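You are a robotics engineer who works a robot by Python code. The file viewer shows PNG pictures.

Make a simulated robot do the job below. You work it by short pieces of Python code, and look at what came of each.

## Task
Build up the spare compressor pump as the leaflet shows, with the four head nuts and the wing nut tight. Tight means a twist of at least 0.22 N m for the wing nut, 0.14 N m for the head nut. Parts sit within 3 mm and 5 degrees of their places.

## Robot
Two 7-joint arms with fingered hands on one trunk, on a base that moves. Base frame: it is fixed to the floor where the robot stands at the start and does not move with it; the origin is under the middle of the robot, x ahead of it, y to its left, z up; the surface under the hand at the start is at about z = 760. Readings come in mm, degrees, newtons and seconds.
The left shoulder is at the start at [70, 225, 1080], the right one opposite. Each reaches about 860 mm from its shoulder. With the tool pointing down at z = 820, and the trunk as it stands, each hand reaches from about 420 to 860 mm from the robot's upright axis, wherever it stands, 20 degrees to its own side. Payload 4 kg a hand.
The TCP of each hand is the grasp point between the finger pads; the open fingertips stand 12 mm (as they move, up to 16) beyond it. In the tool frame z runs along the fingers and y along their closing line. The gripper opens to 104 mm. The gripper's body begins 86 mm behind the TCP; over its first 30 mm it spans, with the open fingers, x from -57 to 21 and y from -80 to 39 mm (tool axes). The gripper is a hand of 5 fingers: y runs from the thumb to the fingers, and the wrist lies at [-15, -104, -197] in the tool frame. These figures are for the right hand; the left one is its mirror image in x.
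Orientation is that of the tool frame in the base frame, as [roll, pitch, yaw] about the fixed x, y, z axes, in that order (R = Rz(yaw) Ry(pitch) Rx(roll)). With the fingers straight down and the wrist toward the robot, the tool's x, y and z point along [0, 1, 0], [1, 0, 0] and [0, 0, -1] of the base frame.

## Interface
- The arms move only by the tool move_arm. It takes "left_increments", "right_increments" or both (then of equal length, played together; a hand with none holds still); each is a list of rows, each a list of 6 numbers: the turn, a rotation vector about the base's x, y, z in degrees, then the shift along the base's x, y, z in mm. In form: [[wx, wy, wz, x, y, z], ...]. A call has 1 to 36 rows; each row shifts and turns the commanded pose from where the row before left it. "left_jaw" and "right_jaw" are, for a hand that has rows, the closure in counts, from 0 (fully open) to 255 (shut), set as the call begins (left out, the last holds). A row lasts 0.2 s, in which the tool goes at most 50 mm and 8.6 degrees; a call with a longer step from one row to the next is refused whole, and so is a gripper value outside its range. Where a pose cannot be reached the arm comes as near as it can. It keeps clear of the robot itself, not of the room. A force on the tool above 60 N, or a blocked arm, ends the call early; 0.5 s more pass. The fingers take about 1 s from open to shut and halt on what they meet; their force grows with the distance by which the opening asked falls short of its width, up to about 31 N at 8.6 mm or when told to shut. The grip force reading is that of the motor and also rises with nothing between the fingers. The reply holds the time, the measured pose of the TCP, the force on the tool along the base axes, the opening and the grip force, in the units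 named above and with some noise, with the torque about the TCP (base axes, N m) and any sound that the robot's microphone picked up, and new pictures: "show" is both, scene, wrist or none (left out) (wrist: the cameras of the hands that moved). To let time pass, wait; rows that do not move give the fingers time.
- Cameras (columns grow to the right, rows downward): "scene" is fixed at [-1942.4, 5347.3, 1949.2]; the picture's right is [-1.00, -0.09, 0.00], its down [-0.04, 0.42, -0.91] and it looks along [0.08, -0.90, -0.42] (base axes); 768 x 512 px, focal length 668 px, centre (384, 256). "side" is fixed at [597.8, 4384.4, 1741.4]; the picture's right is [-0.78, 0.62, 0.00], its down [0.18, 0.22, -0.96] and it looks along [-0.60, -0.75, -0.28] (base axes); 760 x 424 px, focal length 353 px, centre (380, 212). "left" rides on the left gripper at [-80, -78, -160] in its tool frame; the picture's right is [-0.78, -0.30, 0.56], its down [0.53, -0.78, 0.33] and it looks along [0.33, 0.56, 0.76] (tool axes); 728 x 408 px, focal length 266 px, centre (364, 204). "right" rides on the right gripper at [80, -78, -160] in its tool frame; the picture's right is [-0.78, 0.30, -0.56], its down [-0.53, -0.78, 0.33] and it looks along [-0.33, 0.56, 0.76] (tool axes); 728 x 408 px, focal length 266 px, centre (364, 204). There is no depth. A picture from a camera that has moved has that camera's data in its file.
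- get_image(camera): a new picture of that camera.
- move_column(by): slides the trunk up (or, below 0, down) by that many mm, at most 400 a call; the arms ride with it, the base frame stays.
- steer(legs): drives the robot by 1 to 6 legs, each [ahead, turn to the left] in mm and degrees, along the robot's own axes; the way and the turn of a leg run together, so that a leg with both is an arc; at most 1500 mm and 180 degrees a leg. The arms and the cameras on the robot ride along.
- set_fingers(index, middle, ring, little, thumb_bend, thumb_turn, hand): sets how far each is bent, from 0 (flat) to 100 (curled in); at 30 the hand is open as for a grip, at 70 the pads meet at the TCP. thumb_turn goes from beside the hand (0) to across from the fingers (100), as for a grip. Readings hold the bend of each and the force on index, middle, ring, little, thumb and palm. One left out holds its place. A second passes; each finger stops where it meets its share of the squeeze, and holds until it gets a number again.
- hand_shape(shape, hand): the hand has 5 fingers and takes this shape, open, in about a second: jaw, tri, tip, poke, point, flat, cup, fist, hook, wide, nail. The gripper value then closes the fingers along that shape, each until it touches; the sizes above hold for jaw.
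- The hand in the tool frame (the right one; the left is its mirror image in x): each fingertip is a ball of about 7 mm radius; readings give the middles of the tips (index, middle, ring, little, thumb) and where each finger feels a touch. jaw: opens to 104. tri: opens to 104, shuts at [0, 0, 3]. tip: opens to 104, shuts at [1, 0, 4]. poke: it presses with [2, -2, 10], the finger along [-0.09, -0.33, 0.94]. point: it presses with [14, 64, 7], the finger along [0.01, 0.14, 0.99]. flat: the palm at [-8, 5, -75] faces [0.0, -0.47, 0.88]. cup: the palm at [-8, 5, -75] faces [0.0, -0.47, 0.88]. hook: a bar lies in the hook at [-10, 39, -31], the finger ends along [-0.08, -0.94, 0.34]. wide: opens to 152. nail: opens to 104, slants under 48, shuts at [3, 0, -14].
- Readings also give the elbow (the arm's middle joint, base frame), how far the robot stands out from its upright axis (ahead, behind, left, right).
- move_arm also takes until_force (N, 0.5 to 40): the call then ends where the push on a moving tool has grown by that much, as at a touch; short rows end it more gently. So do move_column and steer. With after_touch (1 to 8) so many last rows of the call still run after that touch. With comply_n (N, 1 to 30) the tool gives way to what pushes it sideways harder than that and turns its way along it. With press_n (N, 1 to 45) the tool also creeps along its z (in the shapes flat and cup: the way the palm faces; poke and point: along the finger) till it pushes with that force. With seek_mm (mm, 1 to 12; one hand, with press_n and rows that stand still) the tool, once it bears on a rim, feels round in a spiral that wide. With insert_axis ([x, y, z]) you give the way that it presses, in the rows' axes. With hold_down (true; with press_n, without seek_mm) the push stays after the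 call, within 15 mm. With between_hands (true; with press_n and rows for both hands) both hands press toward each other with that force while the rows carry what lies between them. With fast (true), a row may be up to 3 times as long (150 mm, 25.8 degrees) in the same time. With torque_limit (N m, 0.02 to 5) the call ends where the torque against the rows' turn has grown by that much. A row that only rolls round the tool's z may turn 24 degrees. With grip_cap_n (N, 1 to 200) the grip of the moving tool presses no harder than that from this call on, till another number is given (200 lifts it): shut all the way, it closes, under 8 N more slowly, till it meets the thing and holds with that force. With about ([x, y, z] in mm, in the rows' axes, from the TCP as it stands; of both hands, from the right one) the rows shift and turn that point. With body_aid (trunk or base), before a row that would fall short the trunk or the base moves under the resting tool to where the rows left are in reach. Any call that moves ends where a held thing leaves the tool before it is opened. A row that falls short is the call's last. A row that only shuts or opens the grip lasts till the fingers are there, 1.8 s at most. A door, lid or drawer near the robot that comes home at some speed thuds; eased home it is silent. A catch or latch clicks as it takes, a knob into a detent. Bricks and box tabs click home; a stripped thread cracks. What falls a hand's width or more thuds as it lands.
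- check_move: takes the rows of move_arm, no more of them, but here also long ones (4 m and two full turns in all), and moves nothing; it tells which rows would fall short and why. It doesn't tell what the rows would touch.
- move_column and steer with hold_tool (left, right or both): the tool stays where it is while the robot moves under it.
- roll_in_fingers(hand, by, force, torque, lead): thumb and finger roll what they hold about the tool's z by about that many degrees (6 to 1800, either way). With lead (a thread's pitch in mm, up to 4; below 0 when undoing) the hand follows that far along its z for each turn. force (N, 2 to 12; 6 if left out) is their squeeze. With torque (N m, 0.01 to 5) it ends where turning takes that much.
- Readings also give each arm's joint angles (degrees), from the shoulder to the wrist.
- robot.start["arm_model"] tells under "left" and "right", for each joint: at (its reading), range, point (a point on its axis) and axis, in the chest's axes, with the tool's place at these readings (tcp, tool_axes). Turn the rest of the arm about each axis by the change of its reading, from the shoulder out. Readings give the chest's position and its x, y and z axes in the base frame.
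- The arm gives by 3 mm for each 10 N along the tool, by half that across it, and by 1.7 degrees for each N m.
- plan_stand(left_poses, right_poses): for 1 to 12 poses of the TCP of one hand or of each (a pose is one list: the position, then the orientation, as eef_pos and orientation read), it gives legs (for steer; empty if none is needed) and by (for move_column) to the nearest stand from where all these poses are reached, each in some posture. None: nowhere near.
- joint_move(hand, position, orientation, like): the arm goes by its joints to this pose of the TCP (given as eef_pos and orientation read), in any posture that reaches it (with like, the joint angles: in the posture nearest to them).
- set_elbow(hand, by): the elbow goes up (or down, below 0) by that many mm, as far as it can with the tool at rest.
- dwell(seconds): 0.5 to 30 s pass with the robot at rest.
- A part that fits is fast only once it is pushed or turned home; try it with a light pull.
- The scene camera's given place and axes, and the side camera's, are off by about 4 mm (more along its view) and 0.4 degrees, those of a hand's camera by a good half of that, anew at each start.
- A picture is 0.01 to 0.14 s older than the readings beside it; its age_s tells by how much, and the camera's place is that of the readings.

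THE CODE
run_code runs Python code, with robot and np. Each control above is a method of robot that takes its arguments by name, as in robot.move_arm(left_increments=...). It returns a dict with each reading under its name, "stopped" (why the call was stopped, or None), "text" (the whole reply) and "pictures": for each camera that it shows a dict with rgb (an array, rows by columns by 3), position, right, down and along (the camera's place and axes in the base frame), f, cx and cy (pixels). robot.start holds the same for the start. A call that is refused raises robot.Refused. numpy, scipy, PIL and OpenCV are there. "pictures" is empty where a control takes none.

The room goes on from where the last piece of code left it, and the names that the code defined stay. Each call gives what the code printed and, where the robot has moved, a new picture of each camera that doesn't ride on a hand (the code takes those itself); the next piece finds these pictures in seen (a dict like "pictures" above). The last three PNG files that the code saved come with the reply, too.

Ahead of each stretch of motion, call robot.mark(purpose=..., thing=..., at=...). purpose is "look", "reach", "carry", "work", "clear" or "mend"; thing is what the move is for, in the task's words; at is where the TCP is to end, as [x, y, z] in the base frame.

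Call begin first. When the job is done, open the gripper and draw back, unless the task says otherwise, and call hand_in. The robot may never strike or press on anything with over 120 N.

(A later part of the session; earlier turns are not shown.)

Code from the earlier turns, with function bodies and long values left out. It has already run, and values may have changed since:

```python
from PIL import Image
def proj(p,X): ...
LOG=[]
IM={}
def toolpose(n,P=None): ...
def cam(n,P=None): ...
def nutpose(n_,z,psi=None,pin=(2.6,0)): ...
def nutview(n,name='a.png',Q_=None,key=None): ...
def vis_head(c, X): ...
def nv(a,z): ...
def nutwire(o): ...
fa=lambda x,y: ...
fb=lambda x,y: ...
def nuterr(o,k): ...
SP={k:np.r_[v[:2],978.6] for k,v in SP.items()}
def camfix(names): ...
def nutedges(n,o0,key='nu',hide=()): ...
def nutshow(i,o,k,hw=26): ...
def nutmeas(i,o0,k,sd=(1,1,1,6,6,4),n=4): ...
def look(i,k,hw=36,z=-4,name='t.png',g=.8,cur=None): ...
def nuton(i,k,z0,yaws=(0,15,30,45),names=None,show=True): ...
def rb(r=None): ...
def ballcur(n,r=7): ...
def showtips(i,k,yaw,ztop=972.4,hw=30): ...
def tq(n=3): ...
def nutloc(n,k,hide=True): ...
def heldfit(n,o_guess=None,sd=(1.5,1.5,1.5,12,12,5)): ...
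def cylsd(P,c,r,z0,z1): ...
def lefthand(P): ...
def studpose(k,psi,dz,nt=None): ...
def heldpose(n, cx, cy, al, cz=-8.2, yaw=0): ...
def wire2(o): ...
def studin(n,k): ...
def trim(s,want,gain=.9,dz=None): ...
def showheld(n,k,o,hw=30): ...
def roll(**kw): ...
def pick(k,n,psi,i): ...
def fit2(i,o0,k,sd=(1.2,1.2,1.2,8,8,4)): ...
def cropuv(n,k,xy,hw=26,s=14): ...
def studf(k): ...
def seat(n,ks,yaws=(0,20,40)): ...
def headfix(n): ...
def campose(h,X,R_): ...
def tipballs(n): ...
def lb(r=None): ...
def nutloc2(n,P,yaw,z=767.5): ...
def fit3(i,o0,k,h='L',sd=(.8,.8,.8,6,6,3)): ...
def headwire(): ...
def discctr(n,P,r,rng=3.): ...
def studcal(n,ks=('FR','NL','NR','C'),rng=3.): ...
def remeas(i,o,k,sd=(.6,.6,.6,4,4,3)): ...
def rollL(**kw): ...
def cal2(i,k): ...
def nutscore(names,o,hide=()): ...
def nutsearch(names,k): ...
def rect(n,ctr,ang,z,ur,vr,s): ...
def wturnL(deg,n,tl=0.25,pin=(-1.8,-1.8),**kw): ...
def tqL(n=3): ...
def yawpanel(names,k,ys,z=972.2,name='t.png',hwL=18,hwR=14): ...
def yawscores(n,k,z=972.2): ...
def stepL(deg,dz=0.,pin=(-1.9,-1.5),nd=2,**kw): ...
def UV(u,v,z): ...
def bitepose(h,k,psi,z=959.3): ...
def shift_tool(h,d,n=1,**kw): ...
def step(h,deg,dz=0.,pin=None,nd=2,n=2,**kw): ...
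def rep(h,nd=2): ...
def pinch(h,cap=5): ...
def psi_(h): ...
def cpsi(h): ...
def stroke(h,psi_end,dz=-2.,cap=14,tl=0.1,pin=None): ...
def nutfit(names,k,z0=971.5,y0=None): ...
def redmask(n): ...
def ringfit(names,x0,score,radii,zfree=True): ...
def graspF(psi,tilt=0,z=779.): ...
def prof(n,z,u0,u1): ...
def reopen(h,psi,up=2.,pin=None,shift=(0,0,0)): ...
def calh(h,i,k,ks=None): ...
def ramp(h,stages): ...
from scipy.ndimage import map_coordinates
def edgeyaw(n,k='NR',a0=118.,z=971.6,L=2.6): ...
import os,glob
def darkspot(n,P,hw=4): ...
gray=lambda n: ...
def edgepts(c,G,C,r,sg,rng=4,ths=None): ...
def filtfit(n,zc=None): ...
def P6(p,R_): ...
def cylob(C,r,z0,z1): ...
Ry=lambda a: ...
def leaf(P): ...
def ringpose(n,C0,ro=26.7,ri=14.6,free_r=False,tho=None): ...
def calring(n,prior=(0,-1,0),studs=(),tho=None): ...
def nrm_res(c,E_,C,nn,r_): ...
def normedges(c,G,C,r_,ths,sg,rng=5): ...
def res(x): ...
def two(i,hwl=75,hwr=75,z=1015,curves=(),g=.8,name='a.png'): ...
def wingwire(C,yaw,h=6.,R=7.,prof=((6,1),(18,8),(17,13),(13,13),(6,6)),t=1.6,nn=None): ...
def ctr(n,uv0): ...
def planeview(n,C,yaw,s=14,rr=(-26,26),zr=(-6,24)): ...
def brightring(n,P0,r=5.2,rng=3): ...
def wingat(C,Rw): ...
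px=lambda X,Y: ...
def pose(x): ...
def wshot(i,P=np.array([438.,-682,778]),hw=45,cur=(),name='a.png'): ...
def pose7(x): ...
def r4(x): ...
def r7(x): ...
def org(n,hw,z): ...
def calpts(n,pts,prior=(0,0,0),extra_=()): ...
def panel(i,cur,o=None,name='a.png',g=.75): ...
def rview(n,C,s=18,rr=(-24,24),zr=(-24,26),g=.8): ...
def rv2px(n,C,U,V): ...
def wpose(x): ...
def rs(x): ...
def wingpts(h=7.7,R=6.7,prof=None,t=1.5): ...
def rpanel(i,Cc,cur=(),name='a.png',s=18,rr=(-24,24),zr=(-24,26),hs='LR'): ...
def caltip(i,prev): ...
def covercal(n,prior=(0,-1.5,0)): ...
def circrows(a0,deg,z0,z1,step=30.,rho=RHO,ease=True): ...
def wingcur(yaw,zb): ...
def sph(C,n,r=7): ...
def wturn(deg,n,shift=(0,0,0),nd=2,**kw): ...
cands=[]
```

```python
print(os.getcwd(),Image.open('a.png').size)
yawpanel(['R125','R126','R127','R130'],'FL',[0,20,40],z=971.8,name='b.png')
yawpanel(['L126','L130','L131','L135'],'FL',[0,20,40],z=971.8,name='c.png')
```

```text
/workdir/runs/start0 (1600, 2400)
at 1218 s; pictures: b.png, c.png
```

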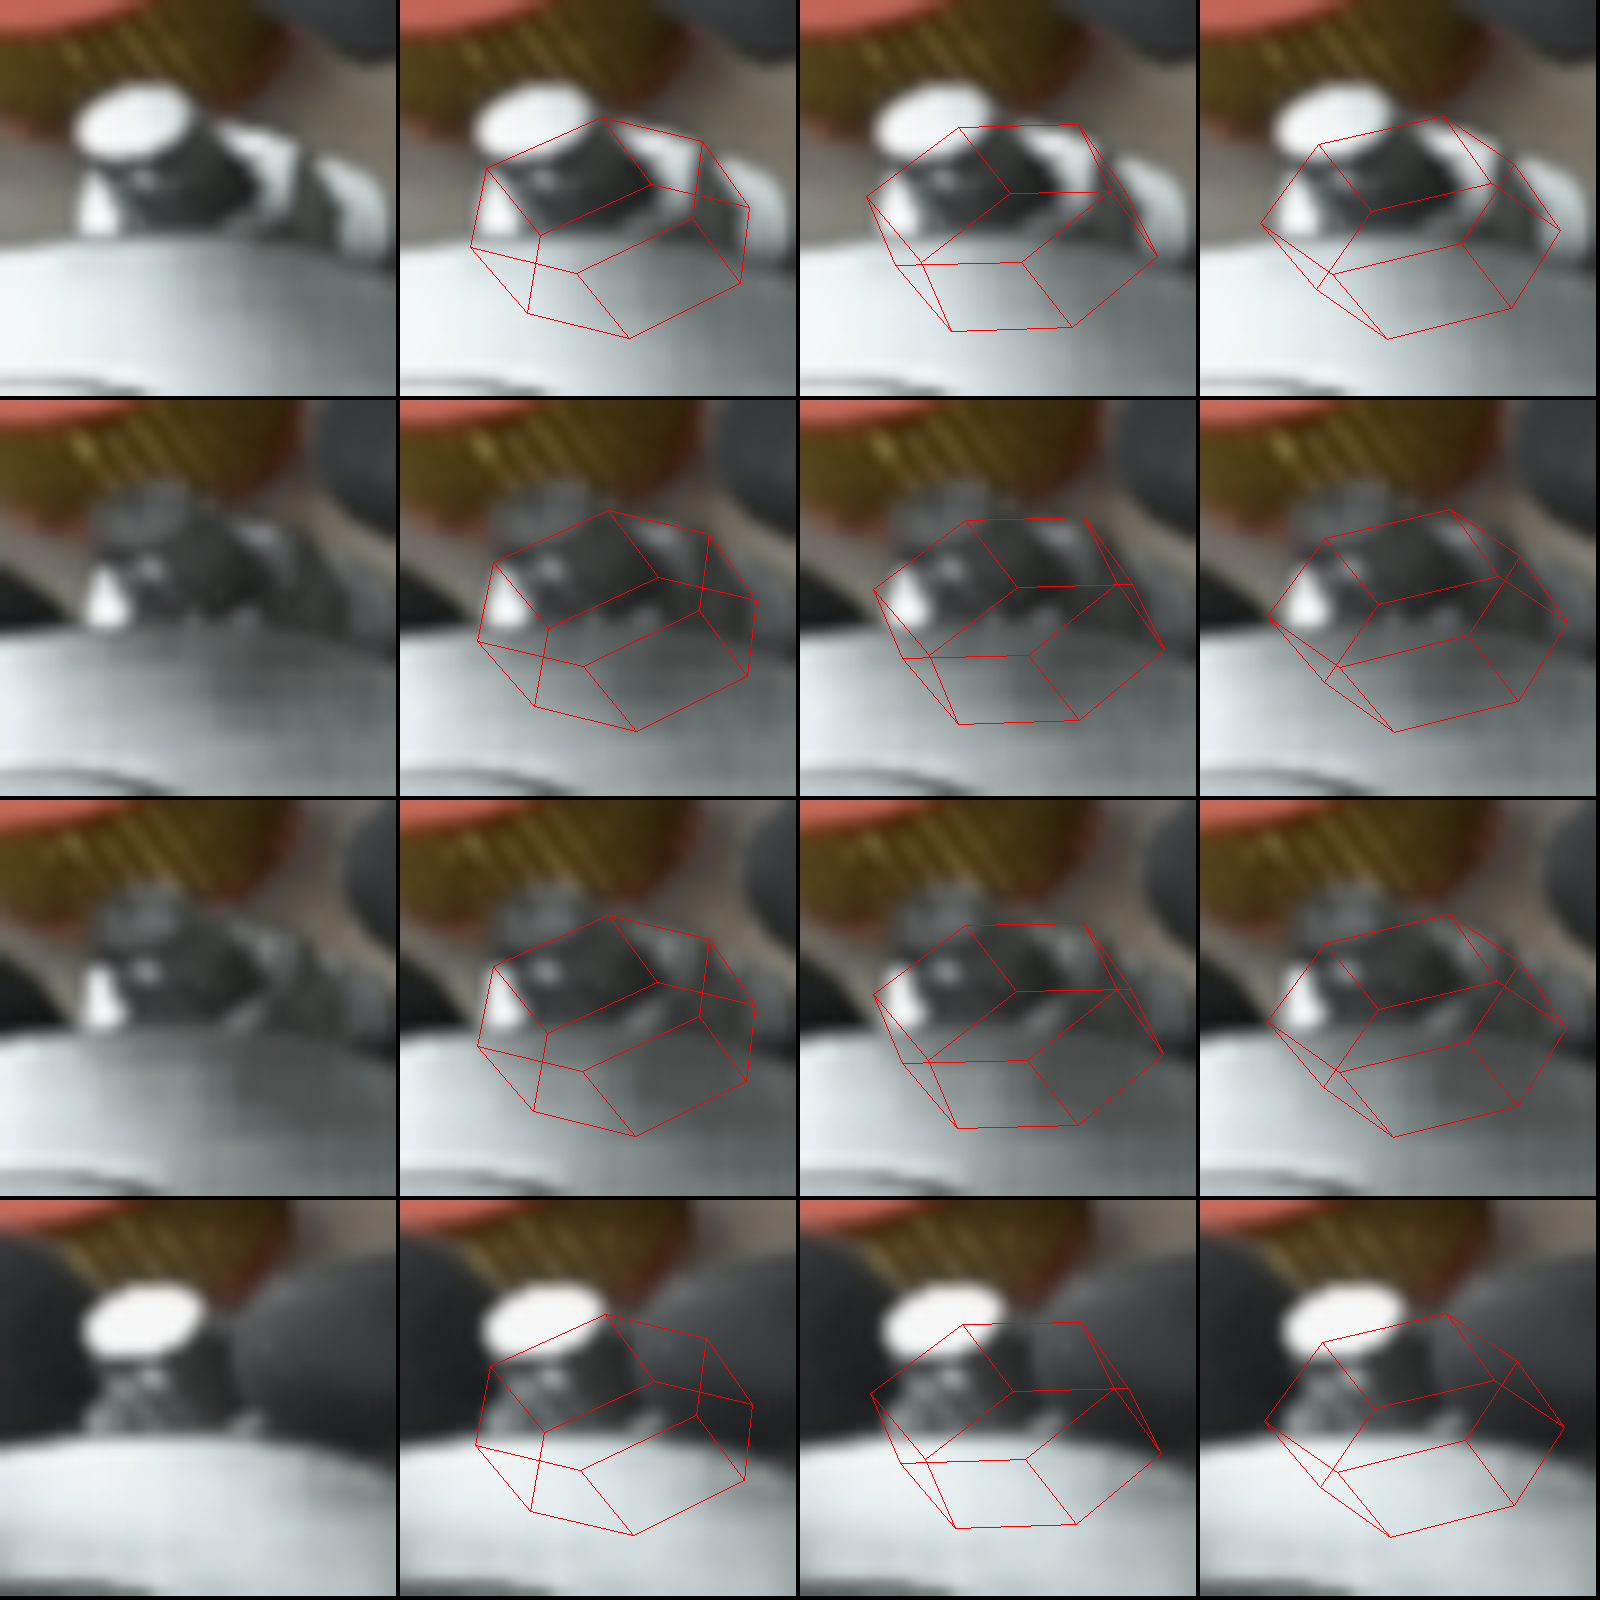

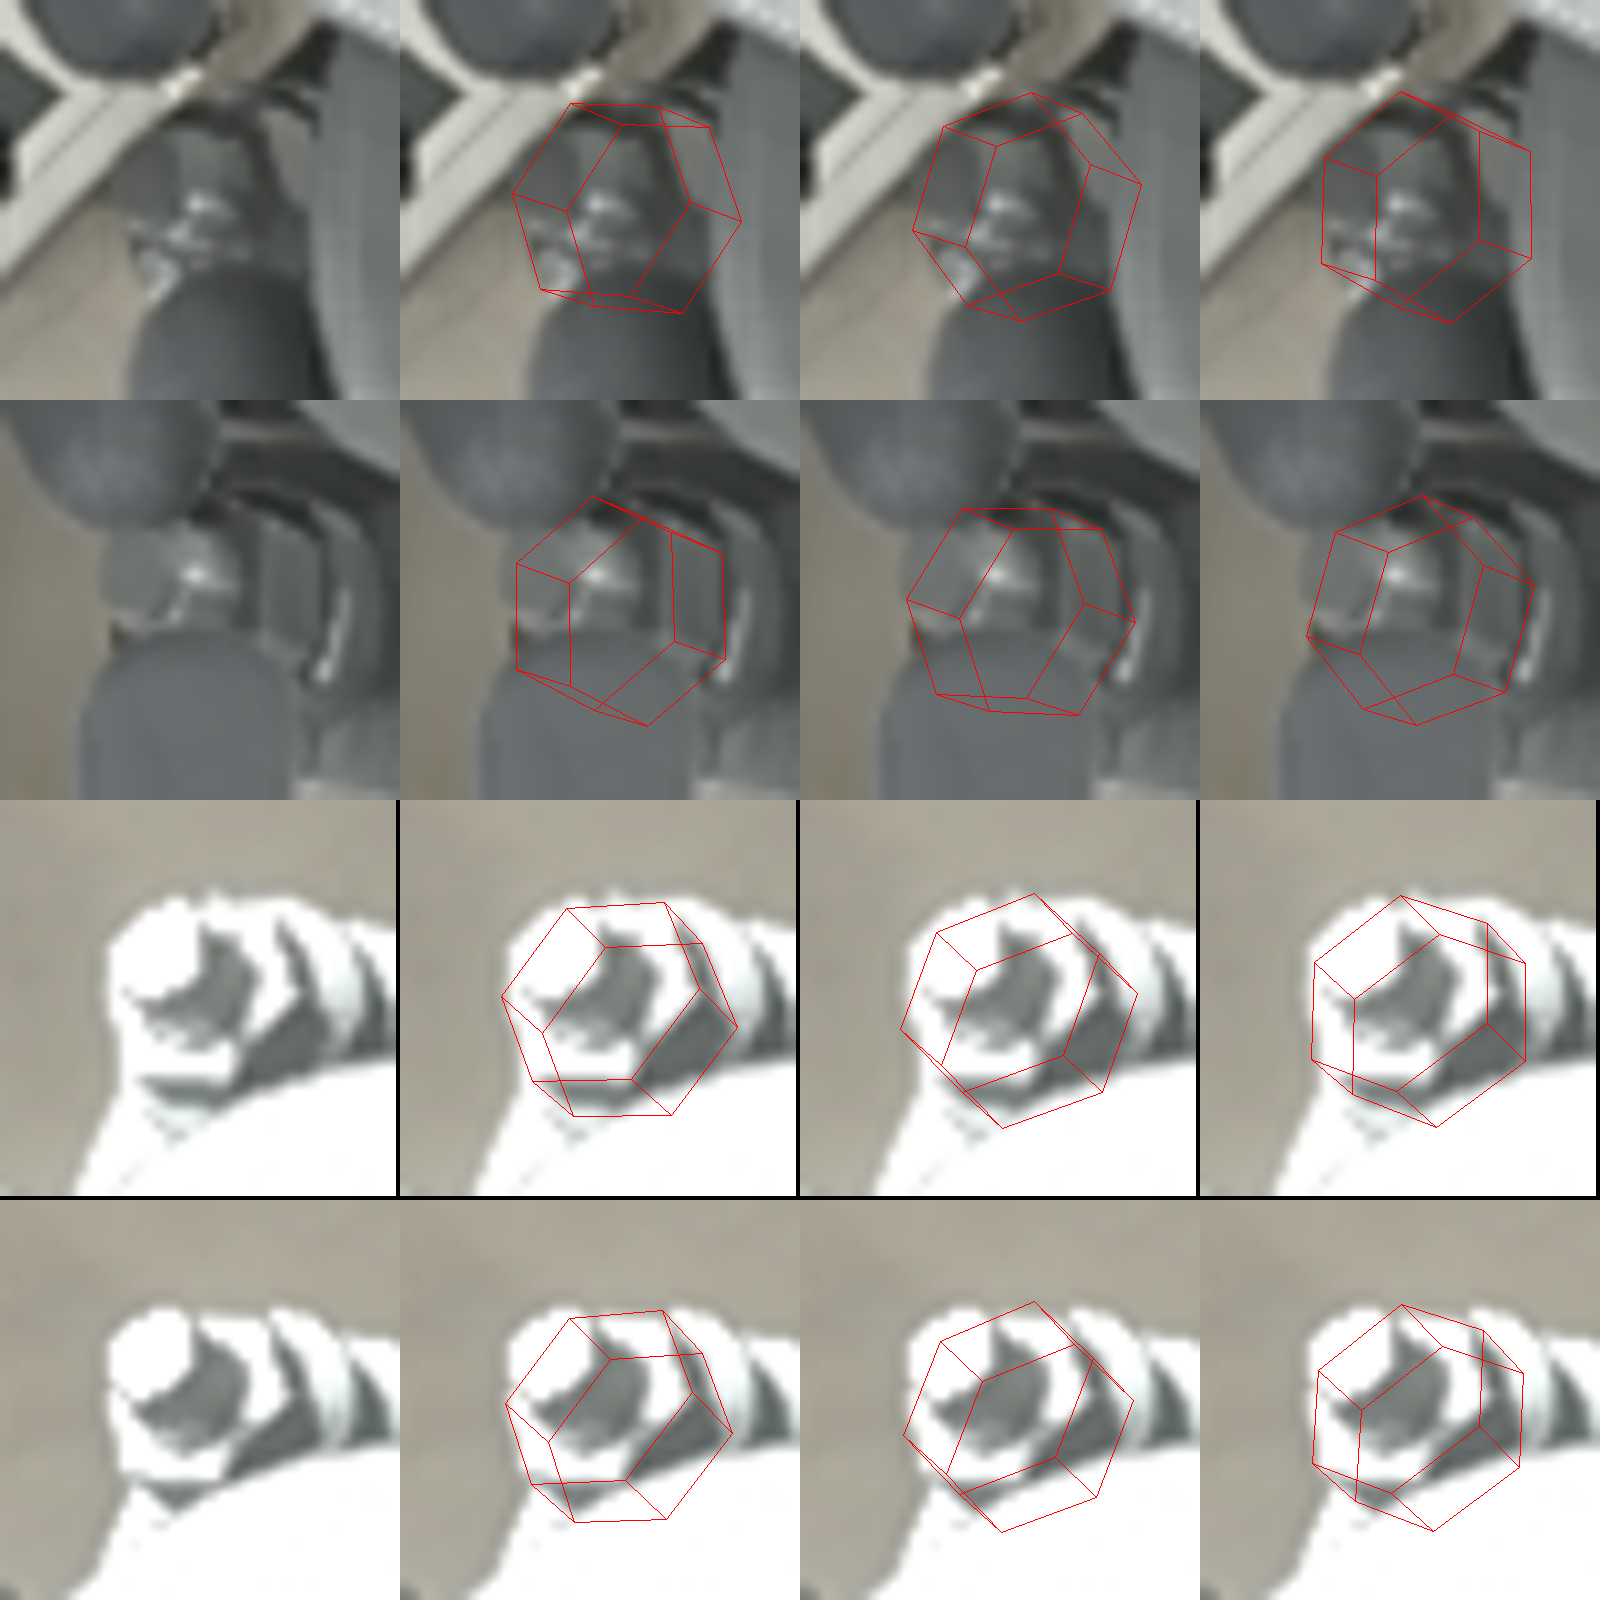

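```python
from PIL import ImageDraw
def rect(n,k,z=971.5,hw=11,N=200,g=None):
    c=cam(n);a=np.linspace(hw,-hw,N);X,Y=np.meshgrid(a,a,indexing='ij')   # up=+x, left=+y
    P=np.stack([SP[k][0]+X,SP[k][1]+Y,np.full_like(X,z)],-1).reshape(-1,3);q=proj(c,P)
    I=np.stack([map_coordinates(c['rgb'][...,j].astype(float),[q[:,1]-.5,q[:,0]-.5],order=3,mode='nearest') for j in range(3)],-1).reshape(N,N,3)
    lo,hi=np.percentile(I,1),np.percentile(I,99);I=np.clip((I-lo)/(hi-lo+1e-6),0,1)**.8*255
    return Image.fromarray(I.astype(np.uint8))
def sheet(k,names,name,cols=9,N=200):
    W_=Image.new('RGB',(N*cols,N*int(np.ceil(len(names)/cols))))
    for i,n in enumerate(names):
        im=rect(n,k,N=N);ImageDraw.Draw(im).text((3,3),n,fill='red');W_.paste(im,(N*(i%cols),N*(i//cols)))
    W_.save(name)
def vis(k,i0,i1,dmax=260):
    out=[]
    for n in IM:
        try: i=int(n[1:])
        except: continue
        if not i0<=i<=i1: continue
        c=cam(n);P=SP[k]+[0,0,-8];u,v=proj(c,P);d=(P-c['position'])@c['along']
        if 0<d<dmax and 10<u<718 and 10<v<398: out.append(n)
    return sorted(out,key=lambda n:(int(n[1:]),n[0]))
nm=vis('FL',128,182);print(len(nm));sheet('FL',nm,'a.png',cols=10,N=180)
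```

```text
58
at 1218 s; pictures: a.png
```

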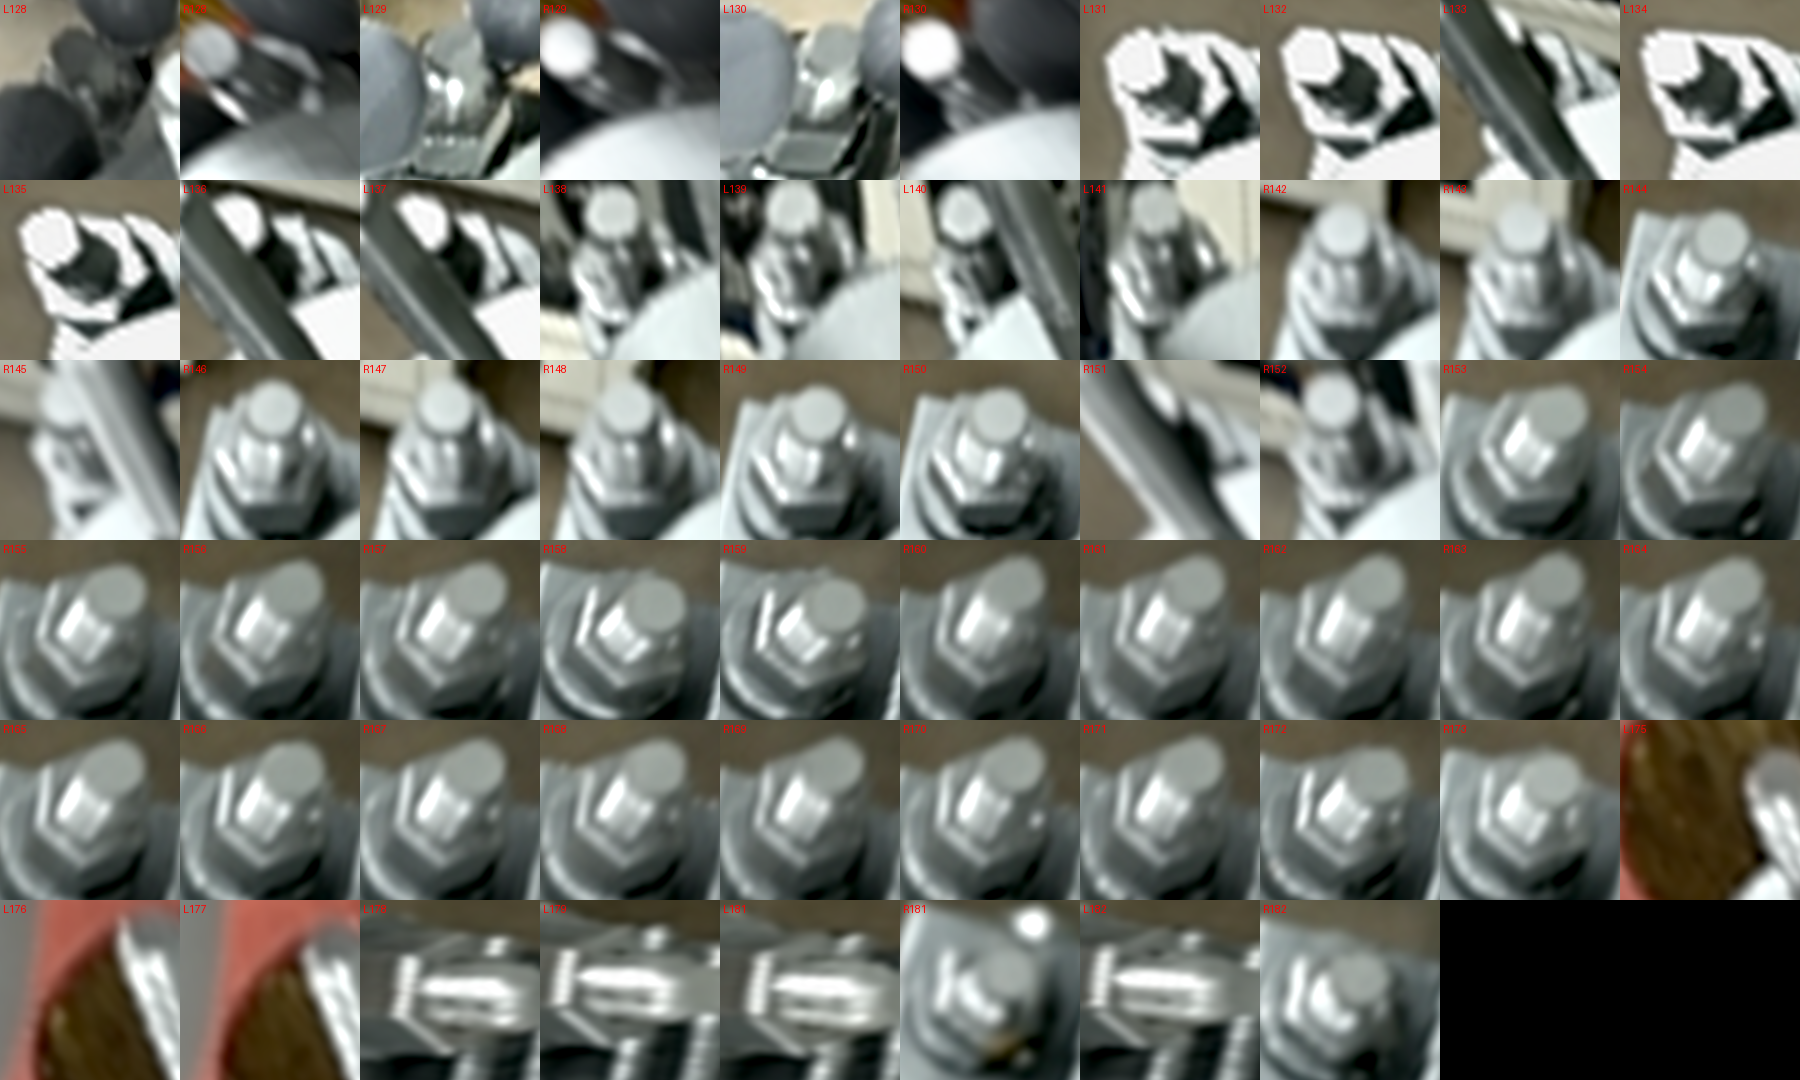

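```python
nm=vis('FR',113,205,230);print(len(nm));sheet('FR',nm[:100],'a.png',cols=12,N=160)
nm=vis('NL',134,205,230);print(len(nm));sheet('NL',nm[:100],'b.png',cols=12,N=160)
nm=vis('NR',166,205,260);print(len(nm));sheet('NR',nm[:100],'c.png',cols=12,N=160)
```

```text
77
76
47
at 1218 s; pictures: a.png, b.png, c.png
```

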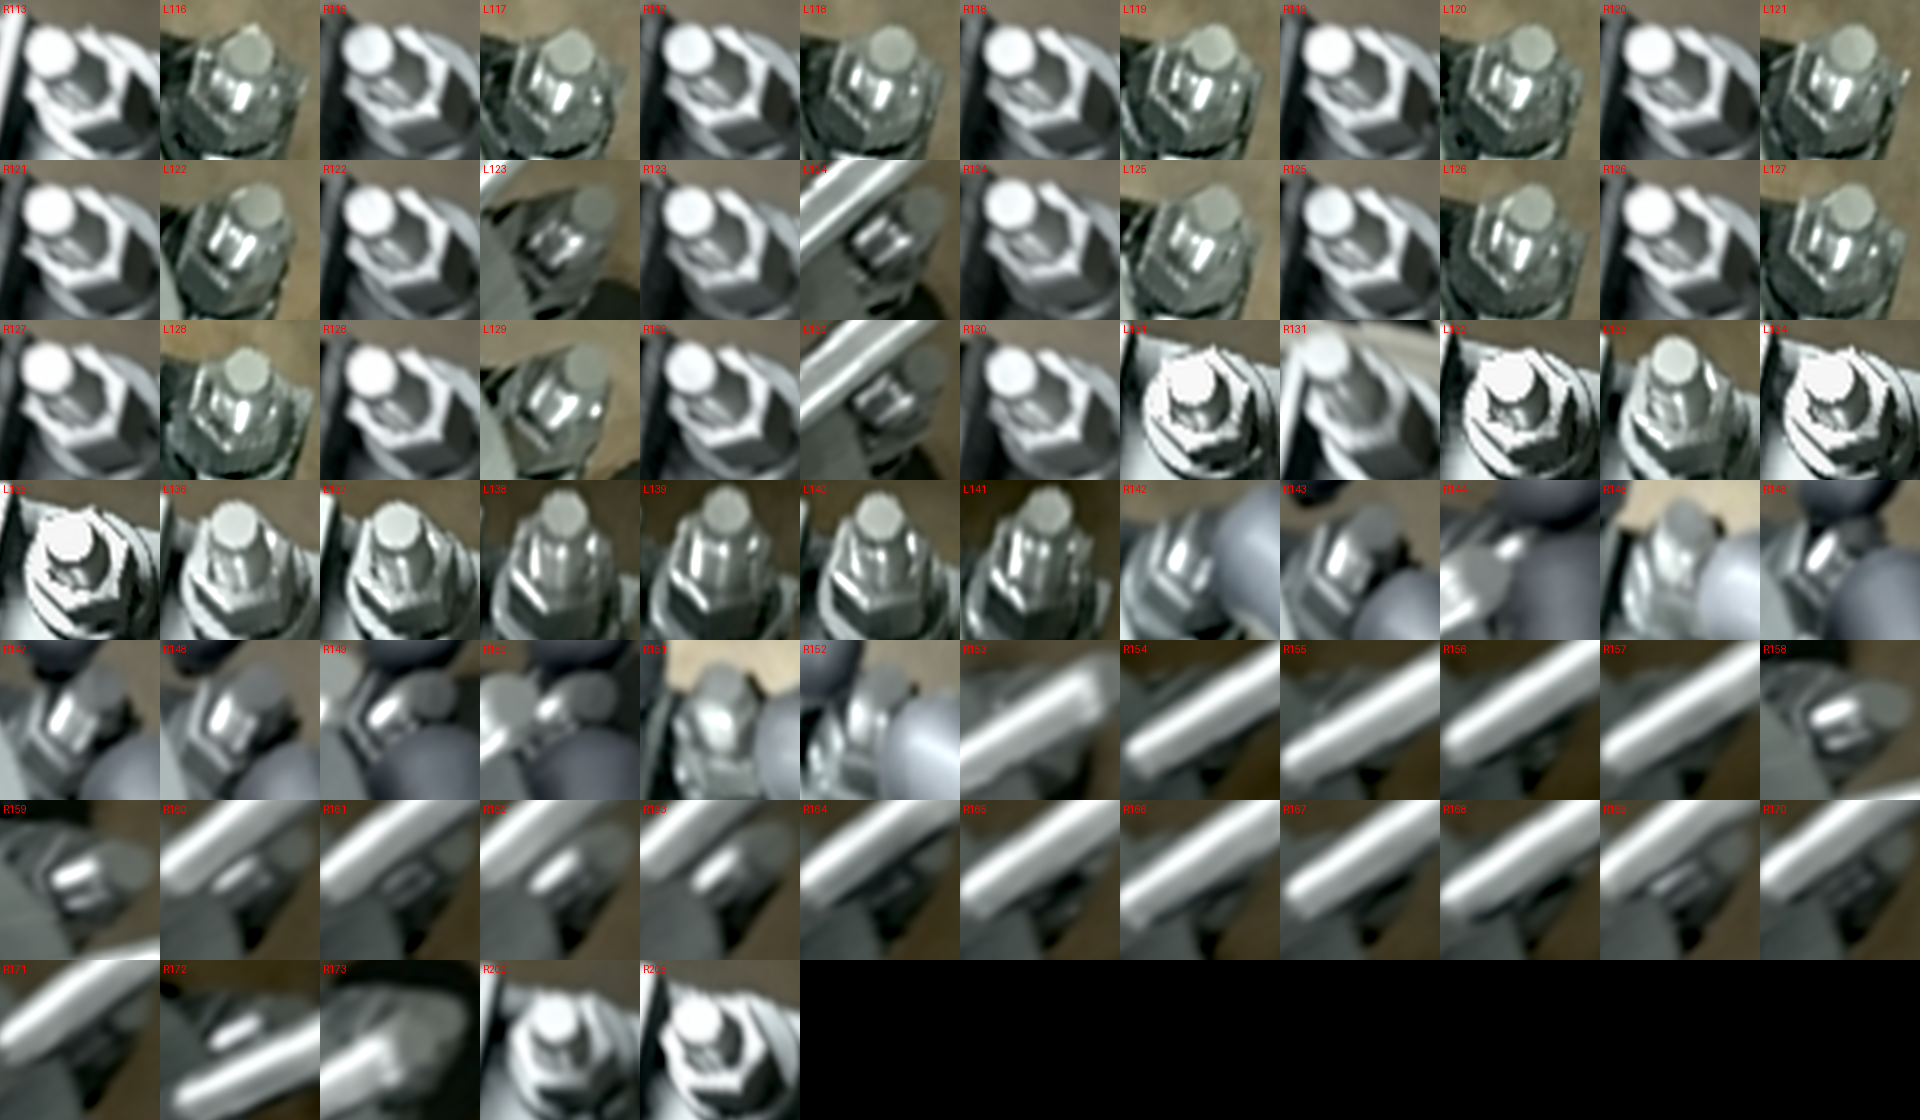

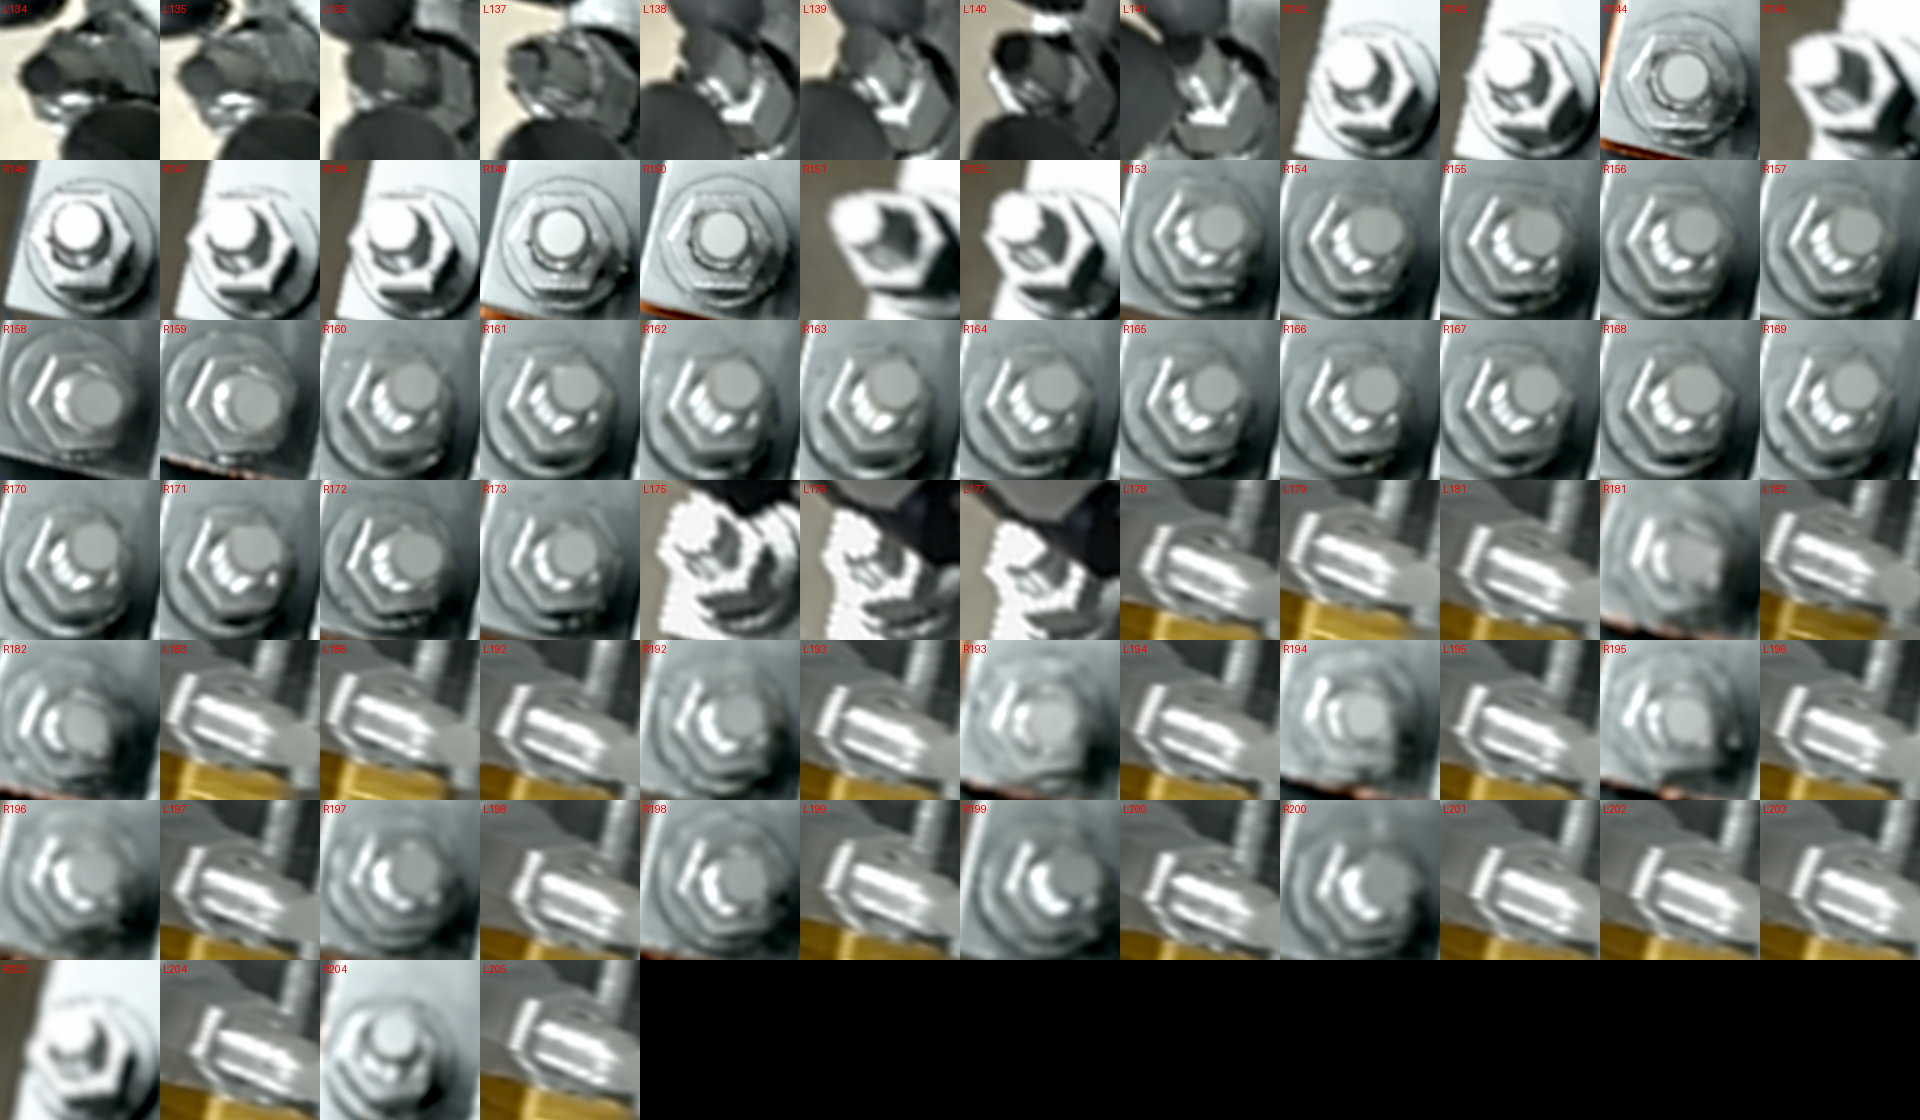

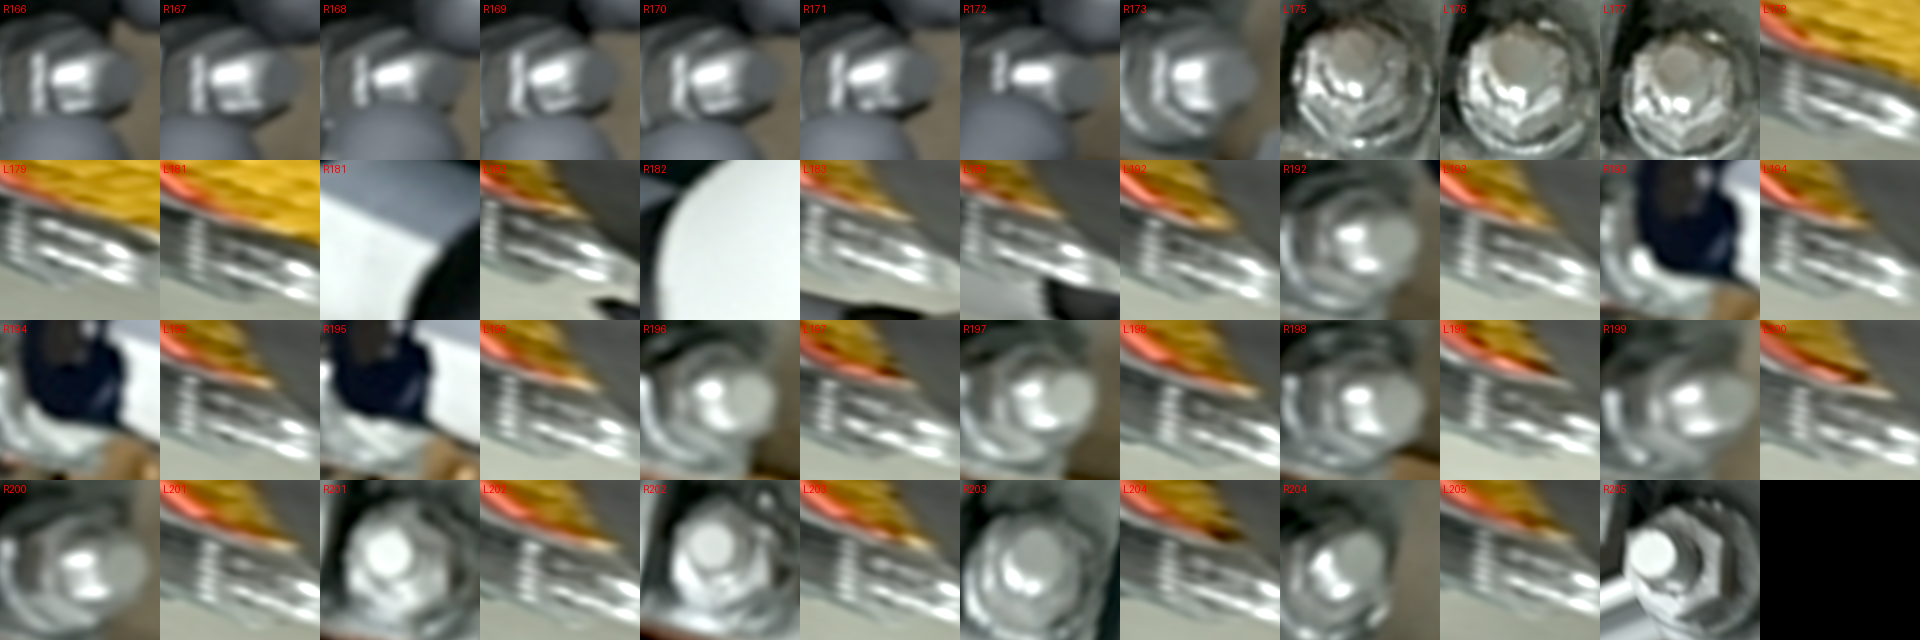

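```python
def tof(n):
    h=IM[n]['h'];p=IM[n]['raw'][1]
    ts=[l['time'] for l in LOG if np.allclose(l[h+'_eef_pos'],p,atol=1e-6)]
    return ts
def eyaw(n,k,nrm,z=971.5,L=2.4,rng=16):
    c=cam(n);G=c['rgb'].astype(float).mean(2);out=[]
    A=np.arange(nrm-rng,nrm+rng+.1,.5);D=np.arange(4.4,8.2,.1);T=np.linspace(-L,L,15)
    a=np.radians(A)[:,None,None];d=D[None,:,None];t=T[None,None,:]
    X=SP[k][0]+d*np.cos(a)-t*np.sin(a);Y=SP[k][1]+d*np.sin(a)+t*np.cos(a)
    q=proj(c,np.stack([X,Y,np.full_like(X,z)],-1).reshape(-1,3));V=map_coordinates(G,[q[:,1]-.5,q[:,0]-.5],order=3).reshape(X.shape)
    # ridge direction: per position along the edge, offset of the brightest point; fit a line
    i,j=np.unravel_index(V.mean(2).argmax(),V.shape[:2]);a0=A[i];d0=D[j]
    for it in range(3):
        Dd=np.linspace(-.9,.9,37);a=np.radians(a0);dd=(d0+Dd)[:,None];t=T[None,:]
        X=SP[k][0]+dd*np.cos(a)-t*np.sin(a);Y=SP[k][1]+dd*np.sin(a)+t*np.cos(a)
        q=proj(c,np.stack([X,Y,np.full_like(X,z)],-1).reshape(-1,3));W=map_coordinates(G,[q[:,1]-.5,q[:,0]-.5],order=3).reshape(X.shape)
        W=np.maximum(W-(W.min(0)+.5*(W.max(0)-W.min(0))),0);off=(W*Dd[:,None]).sum(0)/W.sum(0)
        s,b=np.polyfit(T,off,1);a0-=np.degrees(np.arctan(s));d0+=b
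    return a0,d0,np.std(off-s*T-b)
for k,ser in [('FL',[('R%d'%i,70) for i in (144,146,147,148,149,150,153,154,155,156,157,158,159,160,162,164,166,168,170,172,173)]+[('L%d'%i,80) for i in (178,179,181,182,183,186,192,195,198,200,202,204,205)]),
              ('NL',[('R%d'%i,63) for i in (144,149,150,153,154,155,156,157,158,159,160,162,164,166,168,170,172,173)]+[('L%d'%i,70) for i in (178,179,181,182,183,186,192,195,198,200,202,204,205)])]:
    print(k)
    for n,g in ser:
        a,d,e=eyaw(n,k,g);print('  ',n,tof(n)[-1:],'yaw %.1f d %.1f e %.2f'%(a-60,d,e))
```

```text
FL
   R144 [920.9] yaw 28.4 d 6.1 e 0.33
   R146 [941.1] yaw 37.9 d 5.6 e 0.33
   R147 [942.3] yaw 14.8 d 5.5 e 0.24
   R148 [942.8] yaw 13.9 d 5.3 e 0.23
   R149 [961.3] yaw 44.3 d 6.2 e 0.32
   R150 [966.5] yaw 37.8 d 6.1 e 0.30
   R153 [989.0] yaw 53.6 d 4.9 e 0.08
   R154 [989.9] yaw 42.4 d 5.6 e 0.27
   R155 [995.5] yaw 13.2 d 5.7 e 0.06
   R156 [996.8] yaw 13.0 d 6.0 e 0.04
   R157 [1000.5] yaw 13.0 d 5.6 e 0.05
   R158 [1002.2] yaw 15.0 d 5.5 e 0.03
   R159 [1017.4] yaw 19.4 d 5.6 e 0.03
   R160 [1018.5] yaw 19.0 d 5.7 e 0.05
   R162 [1029.8] yaw 19.5 d 5.6 e 0.05
   R164 [1041.8] yaw 21.1 d 5.8 e 0.04
   R166 [1051.4] yaw 21.6 d 5.7 e 0.01
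   R168 [1066.4] yaw 19.6 d 5.7 e 0.04
   R170 [1077.2] yaw 23.9 d 5.7 e 0.02
   R172 [1094.3] yaw 23.0 d 5.6 e 0.06
   R173 [1096.7] yaw 26.7 d 5.5 e 0.04
   L178 [1114.2] yaw 20.5 d 5.4 e 0.03
   L179 [1117.2] yaw 21.9 d 8.2 e 0.03
   L181 [1122.8] yaw 20.2 d 6.2 e 0.04
   L182 [1126.4] yaw 22.8 d 8.5 e 0.02
   L183 [1132.0] yaw 22.9 d 8.3 e 0.03
   L186 [1156.2] yaw 21.9 d 8.3 e 0.03
   L192 [1145.7] yaw 21.9 d 6.3 e 0.03
   L195 [1151.4] yaw 20.6 d 6.7 e 0.04
   L198 [1169.1] yaw 20.6 d 4.4 e 0.02
   L200 [1178.5] yaw 19.7 d 5.4 e 0.05
   L202 [1201.0] yaw 22.9 d 4.5 e 0.02
   L204 [1205.2] yaw 20.7 d 4.6 e 0.03
   L205 [1210.7] yaw 22.6 d 5.2 e 0.03
NL
   R144 [920.9] yaw -0.8 d 6.1 e 0.03
   R149 [961.3] yaw -1.3 d 6.0 e 0.02
   R150 [966.5] yaw -1.0 d 6.1 e 0.02
   R153 [989.0] yaw 0.6 d 5.6 e 0.06
   R154 [989.9] yaw 0.1 d 5.7 e 0.02
   R155 [995.5] yaw 1.4 d 5.7 e 0.02
   R156 [996.8] yaw 1.9 d 6.0 e 0.02
   R157 [1000.5] yaw 2.8 d 5.7 e 0.02
   R158 [1002.2] yaw 2.9 d 5.7 e 0.01
   R159 [1017.4] yaw 4.2 d 5.8 e 0.01
   R160 [1018.5] yaw 6.3 d 5.9 e 0.02
   R162 [1029.8] yaw 6.4 d 5.8 e 0.02
   R164 [1041.8] yaw 6.4 d 6.1 e 0.02
   R166 [1051.4] yaw 6.7 d 6.0 e 0.02
   R168 [1066.4] yaw 6.6 d 5.8 e 0.02
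   R170 [1077.2] yaw 6.9 d 6.0 e 0.02
   R172 [1094.3] yaw 6.9 d 5.9 e 0.05
   R173 [1096.7] yaw 6.5 d 5.7 e 0.05
   L178 [1114.2] yaw 1.5 d 6.1 e 0.12
   L179 [1117.2] yaw 7.1 d 8.5 e 0.04
   L181 [1122.8] yaw 2.0 d 6.2 e 0.12
   L182 [1126.4] yaw 19.3 d 4.8 e 0.41
   L183 [1132.0] yaw 6.9 d 8.6 e 0.03
   L186 [1156.2] yaw 6.8 d 8.6 e 0.03
   L192 [1145.7] yaw 0.7 d 6.3 e 0.15
   L195 [1151.4] yaw 1.3 d 6.7 e 0.13
   L198 [1169.1] yaw 6.6 d 4.3 e 0.05
   L200 [1178.5] yaw -2.6 d 5.1 e 0.21
   L202 [1201.0] yaw 4.8 d 4.6 e 0.05
   L204 [1205.2] yaw 7.1 d 4.7 e 0.06
   L205 [1210.7] yaw 7.5 d 5.5 e 0.03
at 1218 s; pictures: none, as the robot has not moved
```

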